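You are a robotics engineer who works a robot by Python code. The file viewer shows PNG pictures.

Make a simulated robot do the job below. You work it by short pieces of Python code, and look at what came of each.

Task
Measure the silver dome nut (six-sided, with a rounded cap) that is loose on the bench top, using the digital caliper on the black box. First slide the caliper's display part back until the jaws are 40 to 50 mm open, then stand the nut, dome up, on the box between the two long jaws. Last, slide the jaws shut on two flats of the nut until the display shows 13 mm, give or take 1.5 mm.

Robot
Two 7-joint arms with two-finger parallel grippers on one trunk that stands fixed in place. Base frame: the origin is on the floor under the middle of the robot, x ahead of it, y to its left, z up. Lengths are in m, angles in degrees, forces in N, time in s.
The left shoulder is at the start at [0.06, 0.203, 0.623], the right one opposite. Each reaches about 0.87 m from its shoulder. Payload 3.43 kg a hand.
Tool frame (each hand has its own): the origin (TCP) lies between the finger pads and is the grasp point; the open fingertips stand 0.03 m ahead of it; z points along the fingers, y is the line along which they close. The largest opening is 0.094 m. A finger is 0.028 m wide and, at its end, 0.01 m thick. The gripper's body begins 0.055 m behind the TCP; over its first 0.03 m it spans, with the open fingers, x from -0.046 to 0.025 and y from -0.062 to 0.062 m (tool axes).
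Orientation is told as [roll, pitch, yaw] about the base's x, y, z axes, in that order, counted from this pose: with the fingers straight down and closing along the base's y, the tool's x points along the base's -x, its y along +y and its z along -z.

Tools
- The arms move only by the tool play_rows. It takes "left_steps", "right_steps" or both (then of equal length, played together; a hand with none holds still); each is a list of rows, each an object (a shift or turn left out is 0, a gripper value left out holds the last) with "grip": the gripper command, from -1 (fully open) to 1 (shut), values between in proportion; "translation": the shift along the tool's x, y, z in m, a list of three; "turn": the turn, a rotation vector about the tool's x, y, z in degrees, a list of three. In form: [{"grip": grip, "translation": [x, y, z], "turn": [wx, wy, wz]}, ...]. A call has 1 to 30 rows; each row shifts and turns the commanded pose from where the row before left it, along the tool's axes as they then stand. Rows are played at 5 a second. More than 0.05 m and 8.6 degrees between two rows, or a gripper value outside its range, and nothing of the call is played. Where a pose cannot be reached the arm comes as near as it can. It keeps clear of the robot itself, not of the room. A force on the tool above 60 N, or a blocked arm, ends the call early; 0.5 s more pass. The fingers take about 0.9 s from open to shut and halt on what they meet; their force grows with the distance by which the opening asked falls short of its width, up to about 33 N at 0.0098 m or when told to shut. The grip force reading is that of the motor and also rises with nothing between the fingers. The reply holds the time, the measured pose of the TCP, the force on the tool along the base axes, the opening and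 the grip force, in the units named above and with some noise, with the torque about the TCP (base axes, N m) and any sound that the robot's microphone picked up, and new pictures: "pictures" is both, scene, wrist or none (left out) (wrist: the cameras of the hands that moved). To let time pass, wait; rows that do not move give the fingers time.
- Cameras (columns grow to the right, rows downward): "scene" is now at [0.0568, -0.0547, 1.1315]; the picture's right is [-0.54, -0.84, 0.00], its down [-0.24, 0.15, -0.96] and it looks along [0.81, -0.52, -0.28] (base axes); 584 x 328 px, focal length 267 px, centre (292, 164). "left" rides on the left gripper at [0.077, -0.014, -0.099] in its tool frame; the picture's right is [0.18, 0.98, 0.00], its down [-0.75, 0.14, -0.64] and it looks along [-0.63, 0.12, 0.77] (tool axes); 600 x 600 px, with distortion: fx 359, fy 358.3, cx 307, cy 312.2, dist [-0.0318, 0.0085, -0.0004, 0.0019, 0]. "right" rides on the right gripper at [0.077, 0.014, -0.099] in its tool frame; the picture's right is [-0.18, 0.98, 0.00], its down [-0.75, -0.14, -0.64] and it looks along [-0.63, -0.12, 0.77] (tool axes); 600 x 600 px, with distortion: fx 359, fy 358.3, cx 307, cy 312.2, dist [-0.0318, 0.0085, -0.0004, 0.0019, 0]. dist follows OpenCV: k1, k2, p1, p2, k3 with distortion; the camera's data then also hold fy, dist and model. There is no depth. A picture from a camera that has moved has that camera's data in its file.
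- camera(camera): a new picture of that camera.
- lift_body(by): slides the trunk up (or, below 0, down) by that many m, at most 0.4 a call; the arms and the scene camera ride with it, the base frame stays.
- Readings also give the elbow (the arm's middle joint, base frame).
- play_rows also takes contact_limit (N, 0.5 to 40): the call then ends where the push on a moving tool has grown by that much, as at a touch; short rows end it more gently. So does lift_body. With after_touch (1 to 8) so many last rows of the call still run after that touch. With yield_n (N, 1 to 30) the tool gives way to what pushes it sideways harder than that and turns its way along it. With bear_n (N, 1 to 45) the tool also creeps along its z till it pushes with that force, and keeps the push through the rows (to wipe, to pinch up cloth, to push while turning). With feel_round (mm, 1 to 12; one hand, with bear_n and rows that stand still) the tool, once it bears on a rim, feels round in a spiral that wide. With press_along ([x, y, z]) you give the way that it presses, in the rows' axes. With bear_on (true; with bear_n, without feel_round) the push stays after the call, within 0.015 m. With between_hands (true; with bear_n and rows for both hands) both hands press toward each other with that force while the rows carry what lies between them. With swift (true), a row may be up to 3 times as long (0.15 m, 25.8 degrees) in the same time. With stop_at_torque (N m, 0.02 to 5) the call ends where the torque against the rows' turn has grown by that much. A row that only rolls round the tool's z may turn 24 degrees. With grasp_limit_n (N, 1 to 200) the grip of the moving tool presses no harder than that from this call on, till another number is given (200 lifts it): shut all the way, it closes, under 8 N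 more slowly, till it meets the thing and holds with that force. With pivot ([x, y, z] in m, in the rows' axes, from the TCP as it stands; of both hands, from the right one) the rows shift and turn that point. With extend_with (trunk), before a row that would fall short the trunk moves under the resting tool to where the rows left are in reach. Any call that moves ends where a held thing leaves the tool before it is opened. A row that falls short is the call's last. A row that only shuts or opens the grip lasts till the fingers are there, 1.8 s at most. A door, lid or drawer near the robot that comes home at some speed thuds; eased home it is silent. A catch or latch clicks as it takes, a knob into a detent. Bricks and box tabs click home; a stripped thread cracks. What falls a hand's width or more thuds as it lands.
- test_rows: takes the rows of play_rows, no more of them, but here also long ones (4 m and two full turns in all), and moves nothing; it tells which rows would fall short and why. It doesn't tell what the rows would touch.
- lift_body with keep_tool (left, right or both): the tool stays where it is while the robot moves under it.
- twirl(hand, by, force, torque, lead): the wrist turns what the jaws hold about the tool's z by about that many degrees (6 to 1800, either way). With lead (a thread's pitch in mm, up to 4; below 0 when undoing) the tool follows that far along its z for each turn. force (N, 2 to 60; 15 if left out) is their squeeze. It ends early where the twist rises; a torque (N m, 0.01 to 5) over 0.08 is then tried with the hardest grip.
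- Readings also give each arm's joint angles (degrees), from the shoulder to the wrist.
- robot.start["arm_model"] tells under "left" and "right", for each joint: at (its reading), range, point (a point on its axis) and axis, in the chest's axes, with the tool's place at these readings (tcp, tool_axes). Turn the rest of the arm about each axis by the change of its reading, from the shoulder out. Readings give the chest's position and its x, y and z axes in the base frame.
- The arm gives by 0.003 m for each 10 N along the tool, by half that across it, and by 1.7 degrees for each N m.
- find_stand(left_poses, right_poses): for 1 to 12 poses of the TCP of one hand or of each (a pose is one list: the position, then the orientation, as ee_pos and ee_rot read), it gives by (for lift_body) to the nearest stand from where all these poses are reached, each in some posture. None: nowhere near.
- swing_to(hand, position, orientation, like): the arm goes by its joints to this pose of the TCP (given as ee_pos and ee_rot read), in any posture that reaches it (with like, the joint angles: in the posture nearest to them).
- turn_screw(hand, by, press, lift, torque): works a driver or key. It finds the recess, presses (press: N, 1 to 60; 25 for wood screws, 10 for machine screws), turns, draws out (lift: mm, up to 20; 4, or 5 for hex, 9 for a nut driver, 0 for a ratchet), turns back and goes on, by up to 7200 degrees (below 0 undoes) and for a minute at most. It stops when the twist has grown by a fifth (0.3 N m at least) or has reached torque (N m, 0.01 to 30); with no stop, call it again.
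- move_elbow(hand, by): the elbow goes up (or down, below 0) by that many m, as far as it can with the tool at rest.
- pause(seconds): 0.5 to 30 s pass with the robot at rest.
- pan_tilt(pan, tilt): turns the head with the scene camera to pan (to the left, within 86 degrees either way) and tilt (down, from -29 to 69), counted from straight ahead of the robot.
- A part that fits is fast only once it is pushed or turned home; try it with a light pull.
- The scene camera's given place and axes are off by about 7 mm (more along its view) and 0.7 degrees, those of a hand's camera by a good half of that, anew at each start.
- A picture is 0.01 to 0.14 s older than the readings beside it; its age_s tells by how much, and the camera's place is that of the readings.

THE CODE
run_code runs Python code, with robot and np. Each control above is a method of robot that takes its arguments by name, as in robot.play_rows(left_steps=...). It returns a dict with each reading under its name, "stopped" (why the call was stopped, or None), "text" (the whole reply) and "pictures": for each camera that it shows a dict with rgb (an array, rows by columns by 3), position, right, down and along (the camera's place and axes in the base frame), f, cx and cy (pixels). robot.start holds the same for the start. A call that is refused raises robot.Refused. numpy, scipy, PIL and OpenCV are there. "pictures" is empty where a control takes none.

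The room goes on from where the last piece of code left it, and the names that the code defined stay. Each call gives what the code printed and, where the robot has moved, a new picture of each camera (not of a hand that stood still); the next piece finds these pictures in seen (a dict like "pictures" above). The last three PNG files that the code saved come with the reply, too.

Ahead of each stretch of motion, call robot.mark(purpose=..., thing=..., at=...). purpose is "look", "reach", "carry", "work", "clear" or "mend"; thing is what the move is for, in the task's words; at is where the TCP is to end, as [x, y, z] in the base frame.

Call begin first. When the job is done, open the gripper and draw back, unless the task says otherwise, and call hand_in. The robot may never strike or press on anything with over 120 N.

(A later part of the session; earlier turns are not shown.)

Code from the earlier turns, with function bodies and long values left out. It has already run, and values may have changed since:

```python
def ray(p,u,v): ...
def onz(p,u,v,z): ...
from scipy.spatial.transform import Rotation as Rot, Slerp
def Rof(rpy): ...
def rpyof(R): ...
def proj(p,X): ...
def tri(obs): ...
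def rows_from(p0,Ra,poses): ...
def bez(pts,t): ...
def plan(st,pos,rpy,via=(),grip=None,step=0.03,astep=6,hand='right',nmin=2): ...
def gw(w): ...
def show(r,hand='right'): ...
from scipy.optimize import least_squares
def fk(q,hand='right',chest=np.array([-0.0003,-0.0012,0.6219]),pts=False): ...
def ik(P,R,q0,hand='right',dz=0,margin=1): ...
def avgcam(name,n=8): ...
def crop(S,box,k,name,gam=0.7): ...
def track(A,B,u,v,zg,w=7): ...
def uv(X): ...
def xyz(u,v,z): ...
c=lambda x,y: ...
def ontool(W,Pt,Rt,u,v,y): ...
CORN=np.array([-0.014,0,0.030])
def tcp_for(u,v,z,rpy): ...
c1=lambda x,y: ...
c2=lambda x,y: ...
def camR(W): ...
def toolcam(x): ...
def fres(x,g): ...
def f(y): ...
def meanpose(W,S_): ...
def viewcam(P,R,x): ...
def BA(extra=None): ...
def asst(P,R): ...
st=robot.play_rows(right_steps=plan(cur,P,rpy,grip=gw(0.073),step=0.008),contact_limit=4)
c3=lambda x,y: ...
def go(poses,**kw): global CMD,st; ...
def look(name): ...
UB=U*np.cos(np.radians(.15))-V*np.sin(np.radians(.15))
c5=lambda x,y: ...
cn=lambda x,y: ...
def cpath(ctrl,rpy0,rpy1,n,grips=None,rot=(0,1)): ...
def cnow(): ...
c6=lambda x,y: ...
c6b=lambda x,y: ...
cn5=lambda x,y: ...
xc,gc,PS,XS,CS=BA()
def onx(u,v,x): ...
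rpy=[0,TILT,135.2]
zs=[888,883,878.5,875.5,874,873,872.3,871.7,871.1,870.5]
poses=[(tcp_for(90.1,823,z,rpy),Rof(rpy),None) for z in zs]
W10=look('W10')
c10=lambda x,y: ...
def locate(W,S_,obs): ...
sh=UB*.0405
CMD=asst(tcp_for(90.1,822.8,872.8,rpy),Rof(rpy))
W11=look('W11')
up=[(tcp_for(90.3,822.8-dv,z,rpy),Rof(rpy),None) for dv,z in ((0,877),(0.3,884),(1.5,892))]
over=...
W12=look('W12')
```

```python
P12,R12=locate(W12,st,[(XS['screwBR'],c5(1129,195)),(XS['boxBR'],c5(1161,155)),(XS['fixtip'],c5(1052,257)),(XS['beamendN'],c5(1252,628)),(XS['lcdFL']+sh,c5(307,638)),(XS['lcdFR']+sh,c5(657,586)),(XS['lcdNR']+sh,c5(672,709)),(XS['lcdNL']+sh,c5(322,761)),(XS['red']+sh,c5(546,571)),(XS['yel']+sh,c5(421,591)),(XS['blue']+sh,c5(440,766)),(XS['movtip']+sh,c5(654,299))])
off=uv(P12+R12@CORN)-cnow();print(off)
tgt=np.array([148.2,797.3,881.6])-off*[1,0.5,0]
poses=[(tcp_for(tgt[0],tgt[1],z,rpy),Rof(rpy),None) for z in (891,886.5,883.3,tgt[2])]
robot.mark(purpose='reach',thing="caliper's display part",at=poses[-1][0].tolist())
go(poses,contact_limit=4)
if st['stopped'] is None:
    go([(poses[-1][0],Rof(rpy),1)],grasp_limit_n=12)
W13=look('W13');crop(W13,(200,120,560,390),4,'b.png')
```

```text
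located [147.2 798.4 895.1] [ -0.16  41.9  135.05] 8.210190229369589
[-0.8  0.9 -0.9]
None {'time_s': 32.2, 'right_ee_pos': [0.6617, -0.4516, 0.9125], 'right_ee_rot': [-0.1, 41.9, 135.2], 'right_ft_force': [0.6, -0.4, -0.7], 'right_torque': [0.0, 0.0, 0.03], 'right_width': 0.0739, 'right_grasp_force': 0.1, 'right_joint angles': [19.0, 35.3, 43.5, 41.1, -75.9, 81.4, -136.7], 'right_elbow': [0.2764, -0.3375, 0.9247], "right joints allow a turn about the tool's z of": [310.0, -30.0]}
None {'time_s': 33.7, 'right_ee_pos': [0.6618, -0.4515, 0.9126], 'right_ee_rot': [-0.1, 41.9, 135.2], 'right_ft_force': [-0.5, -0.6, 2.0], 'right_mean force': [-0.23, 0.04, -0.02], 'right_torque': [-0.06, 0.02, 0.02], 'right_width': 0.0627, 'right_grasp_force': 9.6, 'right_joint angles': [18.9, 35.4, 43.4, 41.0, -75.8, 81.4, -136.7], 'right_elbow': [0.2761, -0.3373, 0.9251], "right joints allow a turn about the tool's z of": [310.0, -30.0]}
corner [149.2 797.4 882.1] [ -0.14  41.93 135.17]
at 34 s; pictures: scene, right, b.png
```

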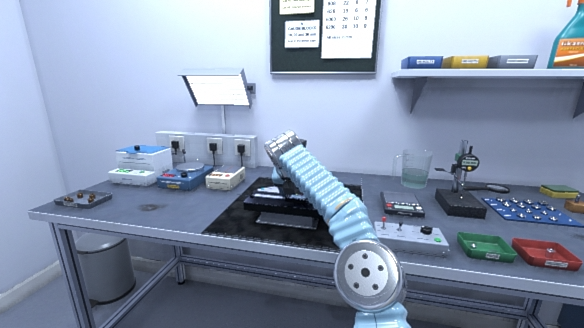

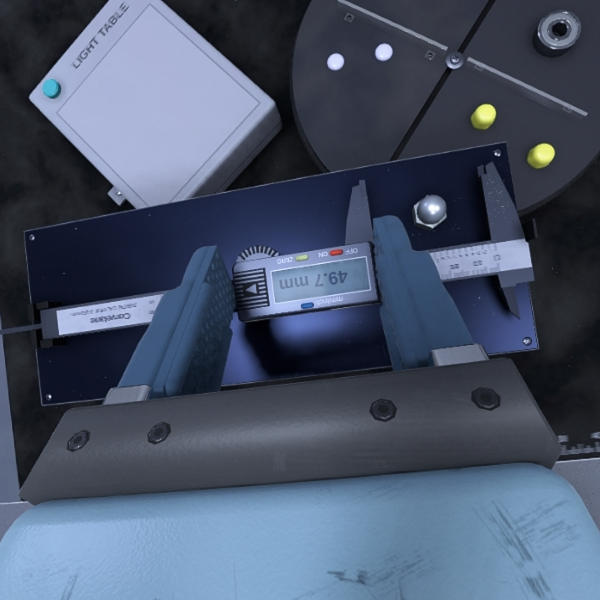

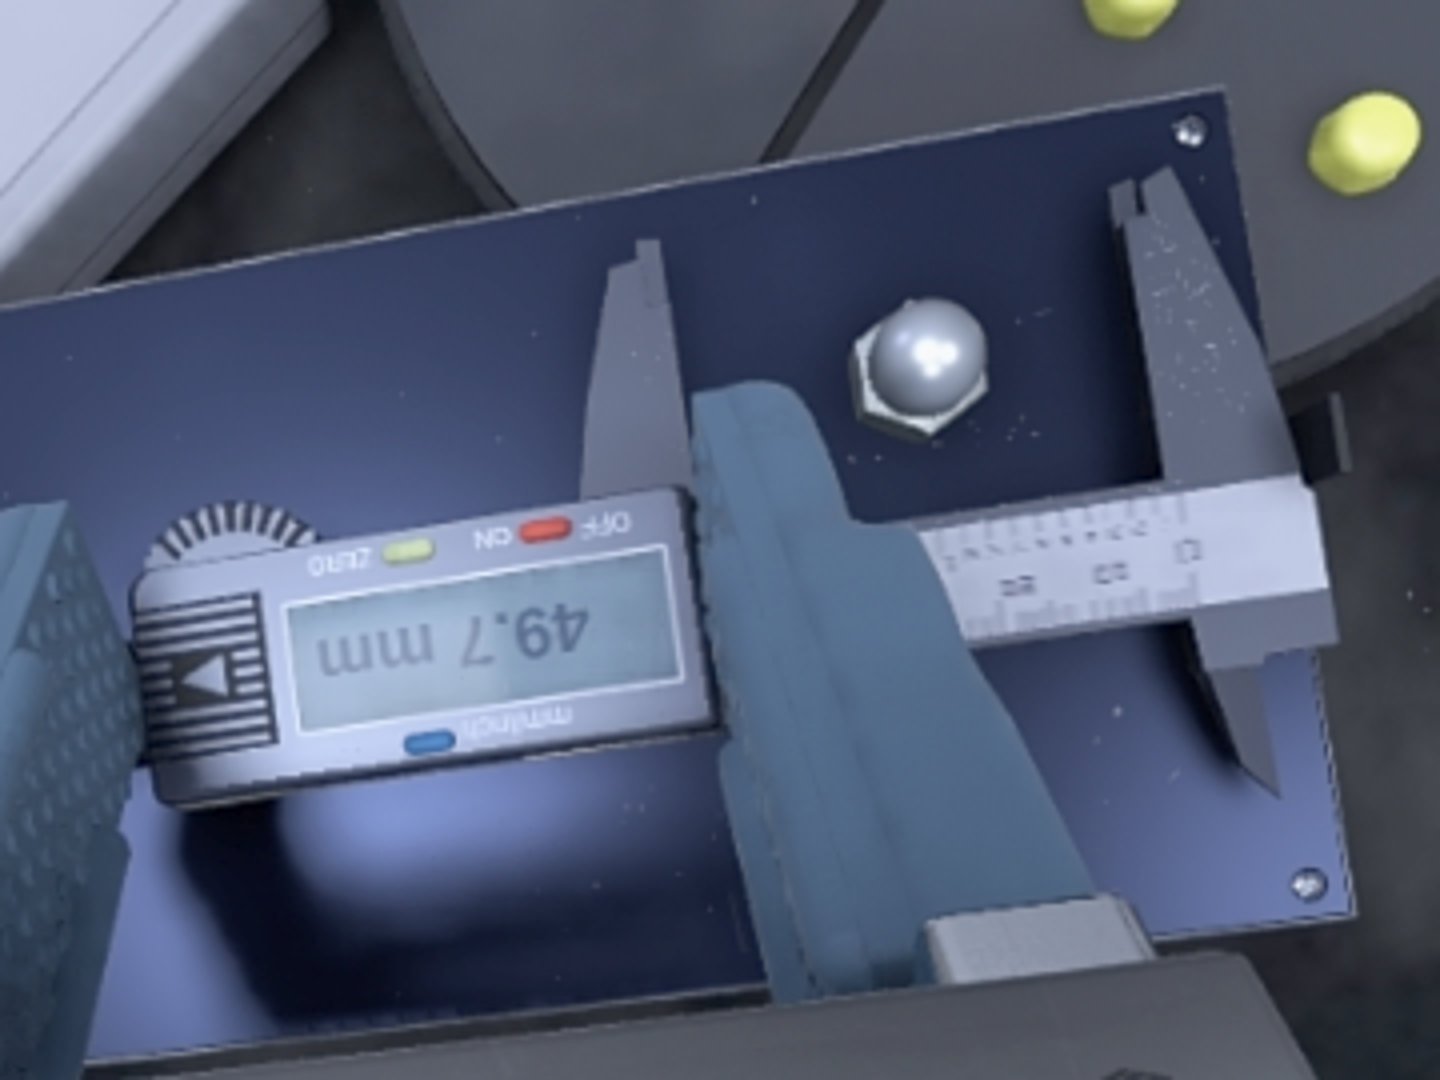

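```python
Pg=CMD['right_ee_pos'].copy()
ds=[4,8.5,13,17,20.5,24,27.5,30.5,33,34.8,36,36.9,37.6]
robot.mark(purpose='work',thing="caliper's display part",at=(Pg-UB*0.037).tolist())
go([(Pg-UB*d/1000,Rof(rpy),None) for d in ds],contact_limit=7)
W14=look('W14');crop(W14,(210,140,490,350),5,'b.png')
```

```text
None {'time_s': 36.5, 'right_ee_pos': [0.6364, -0.4773, 0.9132], 'right_ee_rot': [-0.1, 41.9, 135.2], 'right_ft_force': [1.8, 2.0, 1.9], 'right_torque': [0.09, -0.13, 0.1], 'right_width': 0.0627, 'right_grasp_force': 9.6, 'right_joint angles': [26.6, 29.8, 44.6, 49.3, -71.5, 78.0, -136.3], 'right_elbow': [0.2443, -0.3617, 0.9437], "right joints allow a turn about the tool's z of": [310.0, -30.0]}
corner [112.3 797.  881.9] [ -0.16  41.94 135.21]
at 37 s; pictures: scene, right, b.png
```

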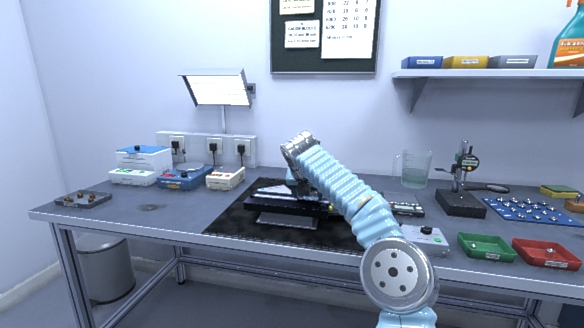

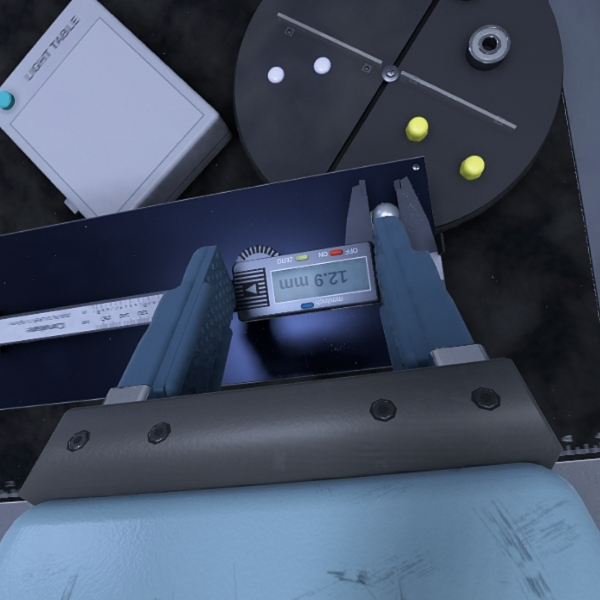

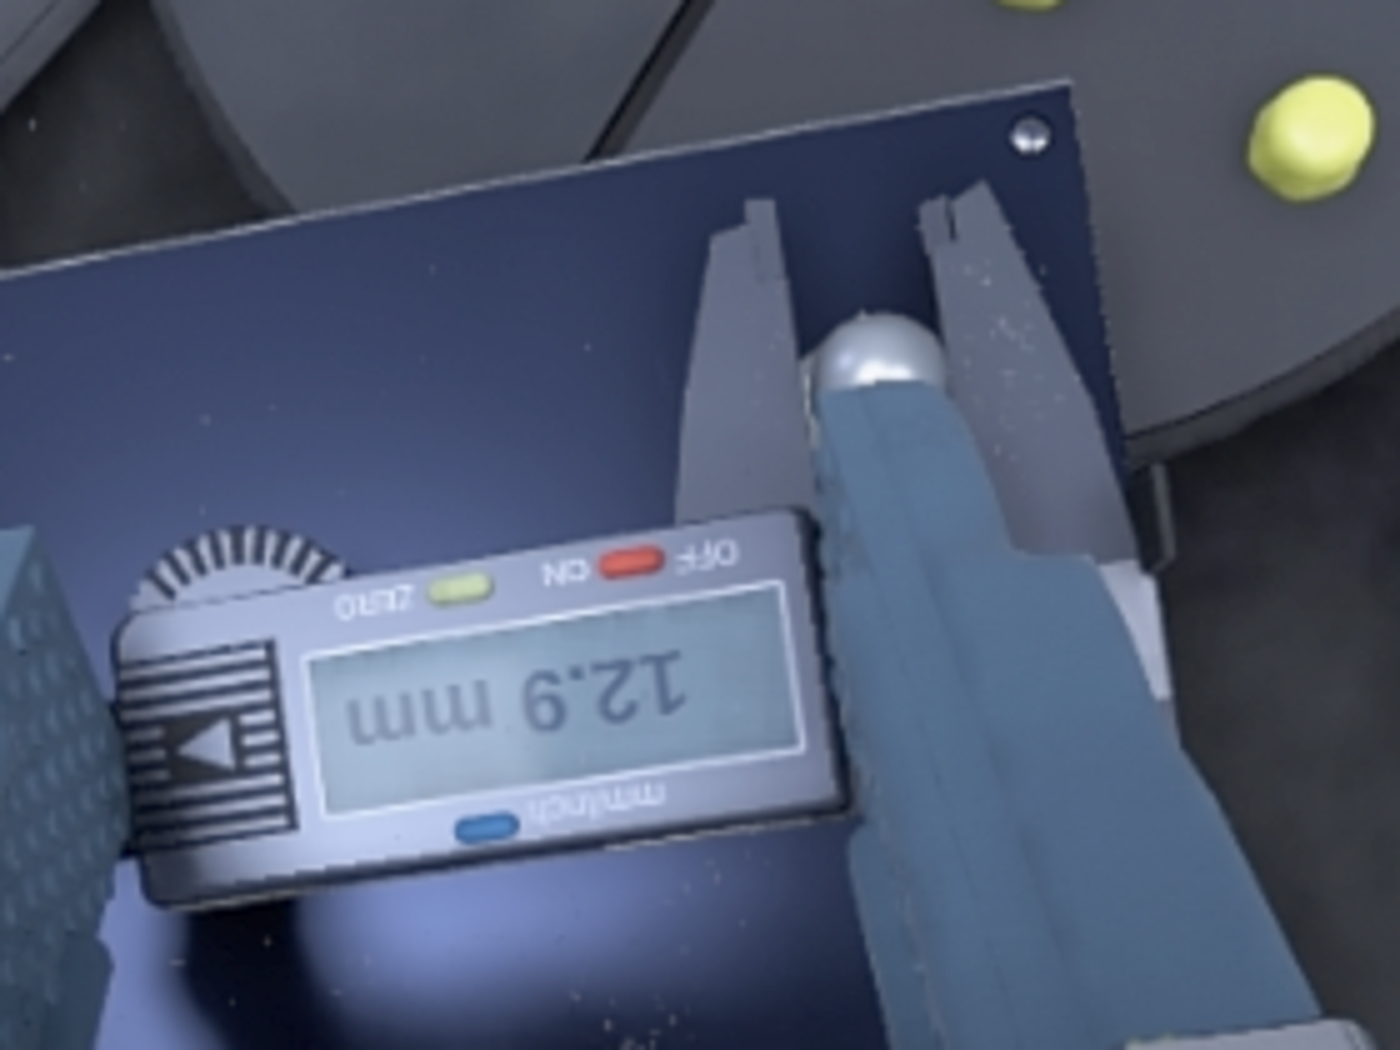

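```python
c0=cnow()
path=cpath([c0,c0+[0,-5,35],(108,735,935)],rpy,rpy,7,lambda e:gw(np.interp(e,[0.15,0.7],[.074,.094])))
print(robot.test_rows(right_steps=rows_from(CMD['right_ee_pos'],Rof(CMD['right_ee_rot']),path))['text'])
robot.mark(purpose='clear',thing="caliper's display part",at=path[-1][0].tolist())
go([(CMD['right_ee_pos'],Rof(rpy),gw(0.074))])
assert st['right_width']>0.069
go(path)
W15=look('W15');crop(W15,(220,70,450,250),6,'b.png')
```

```text
every row is in reach
None {'time_s': 37.1, 'right_ee_pos': [0.6358, -0.4785, 0.9121], 'right_ee_rot': [-0.1, 41.9, 134.8], 'right_ft_force': [-0.2, 0.5, 0.6], 'right_mean force': [0.94, 0.48, 1.07], 'right_torque': [0.02, -0.01, -0.02], 'right_width': 0.074, 'right_grasp_force': 0.2, 'right_joint angles': [26.4, 29.8, 44.4, 49.2, -71.7, 78.2, -135.9], 'right_elbow': [0.2457, -0.3614, 0.9409], "right joints allow a turn about the tool's z of": [310.0, -30.0]}
None {'time_s': 39.0, 'right_ee_pos': [0.5891, -0.4372, 0.964], 'right_ee_rot': [-0.2, 42.0, 134.9], 'right_ft_force': [0.6, 0.1, -1.1], 'right_torque': [0.0, 0.01, -0.01], 'right_width': 0.094, 'right_grasp_force': 0.1, 'right_joint angles': [26.5, 22.2, 48.9, 54.8, -70.5, 84.5, -133.4], 'right_elbow': [0.2085, -0.3481, 0.9701], "right joints allow a turn about the tool's z of": [310.0, -40.0]}
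corner [107.4 735.6 933.8] [ -0.23  42.03 134.84]
at 39 s; pictures: scene, right, b.png
```

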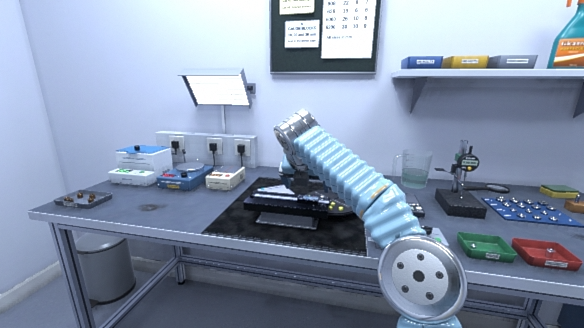

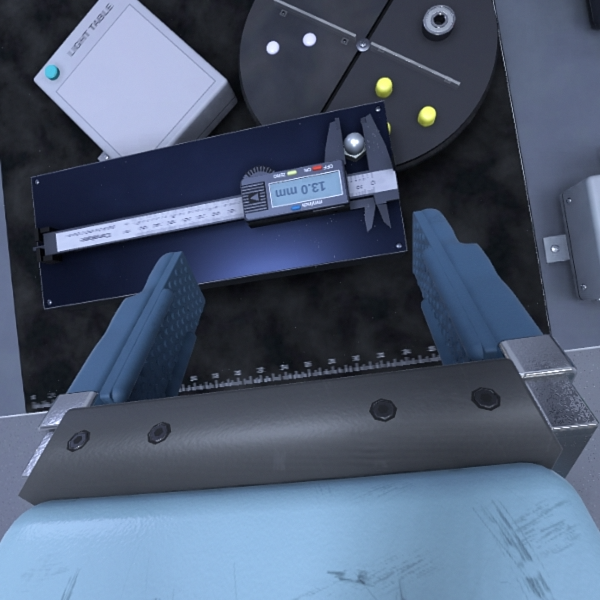

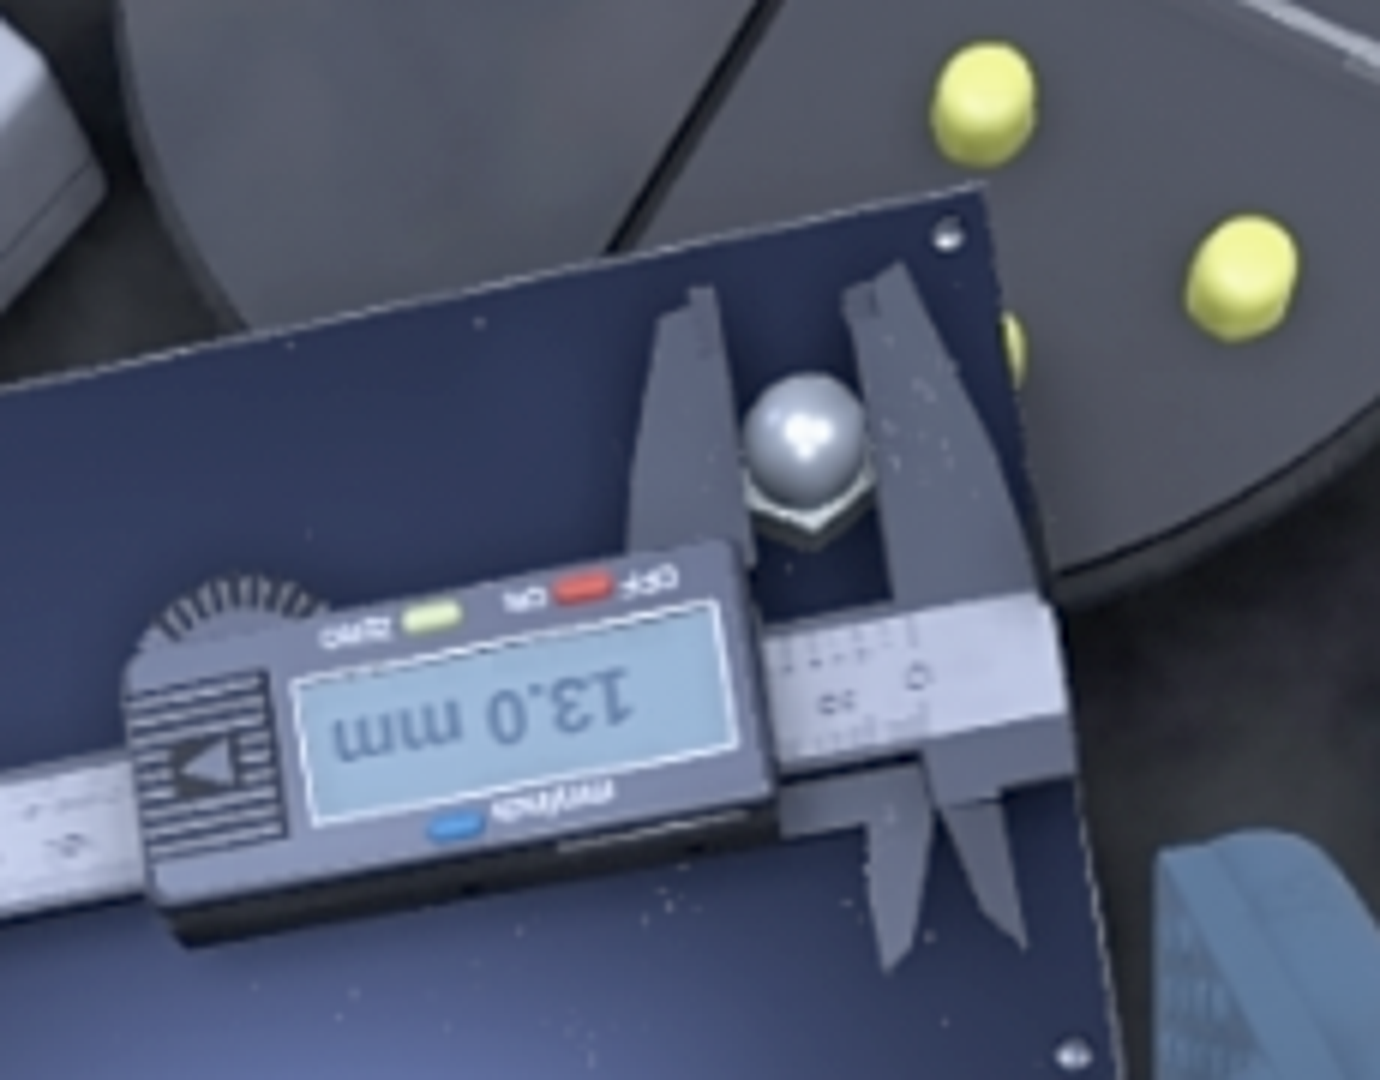

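Request:
hand_in()

```text
Handed in.
```

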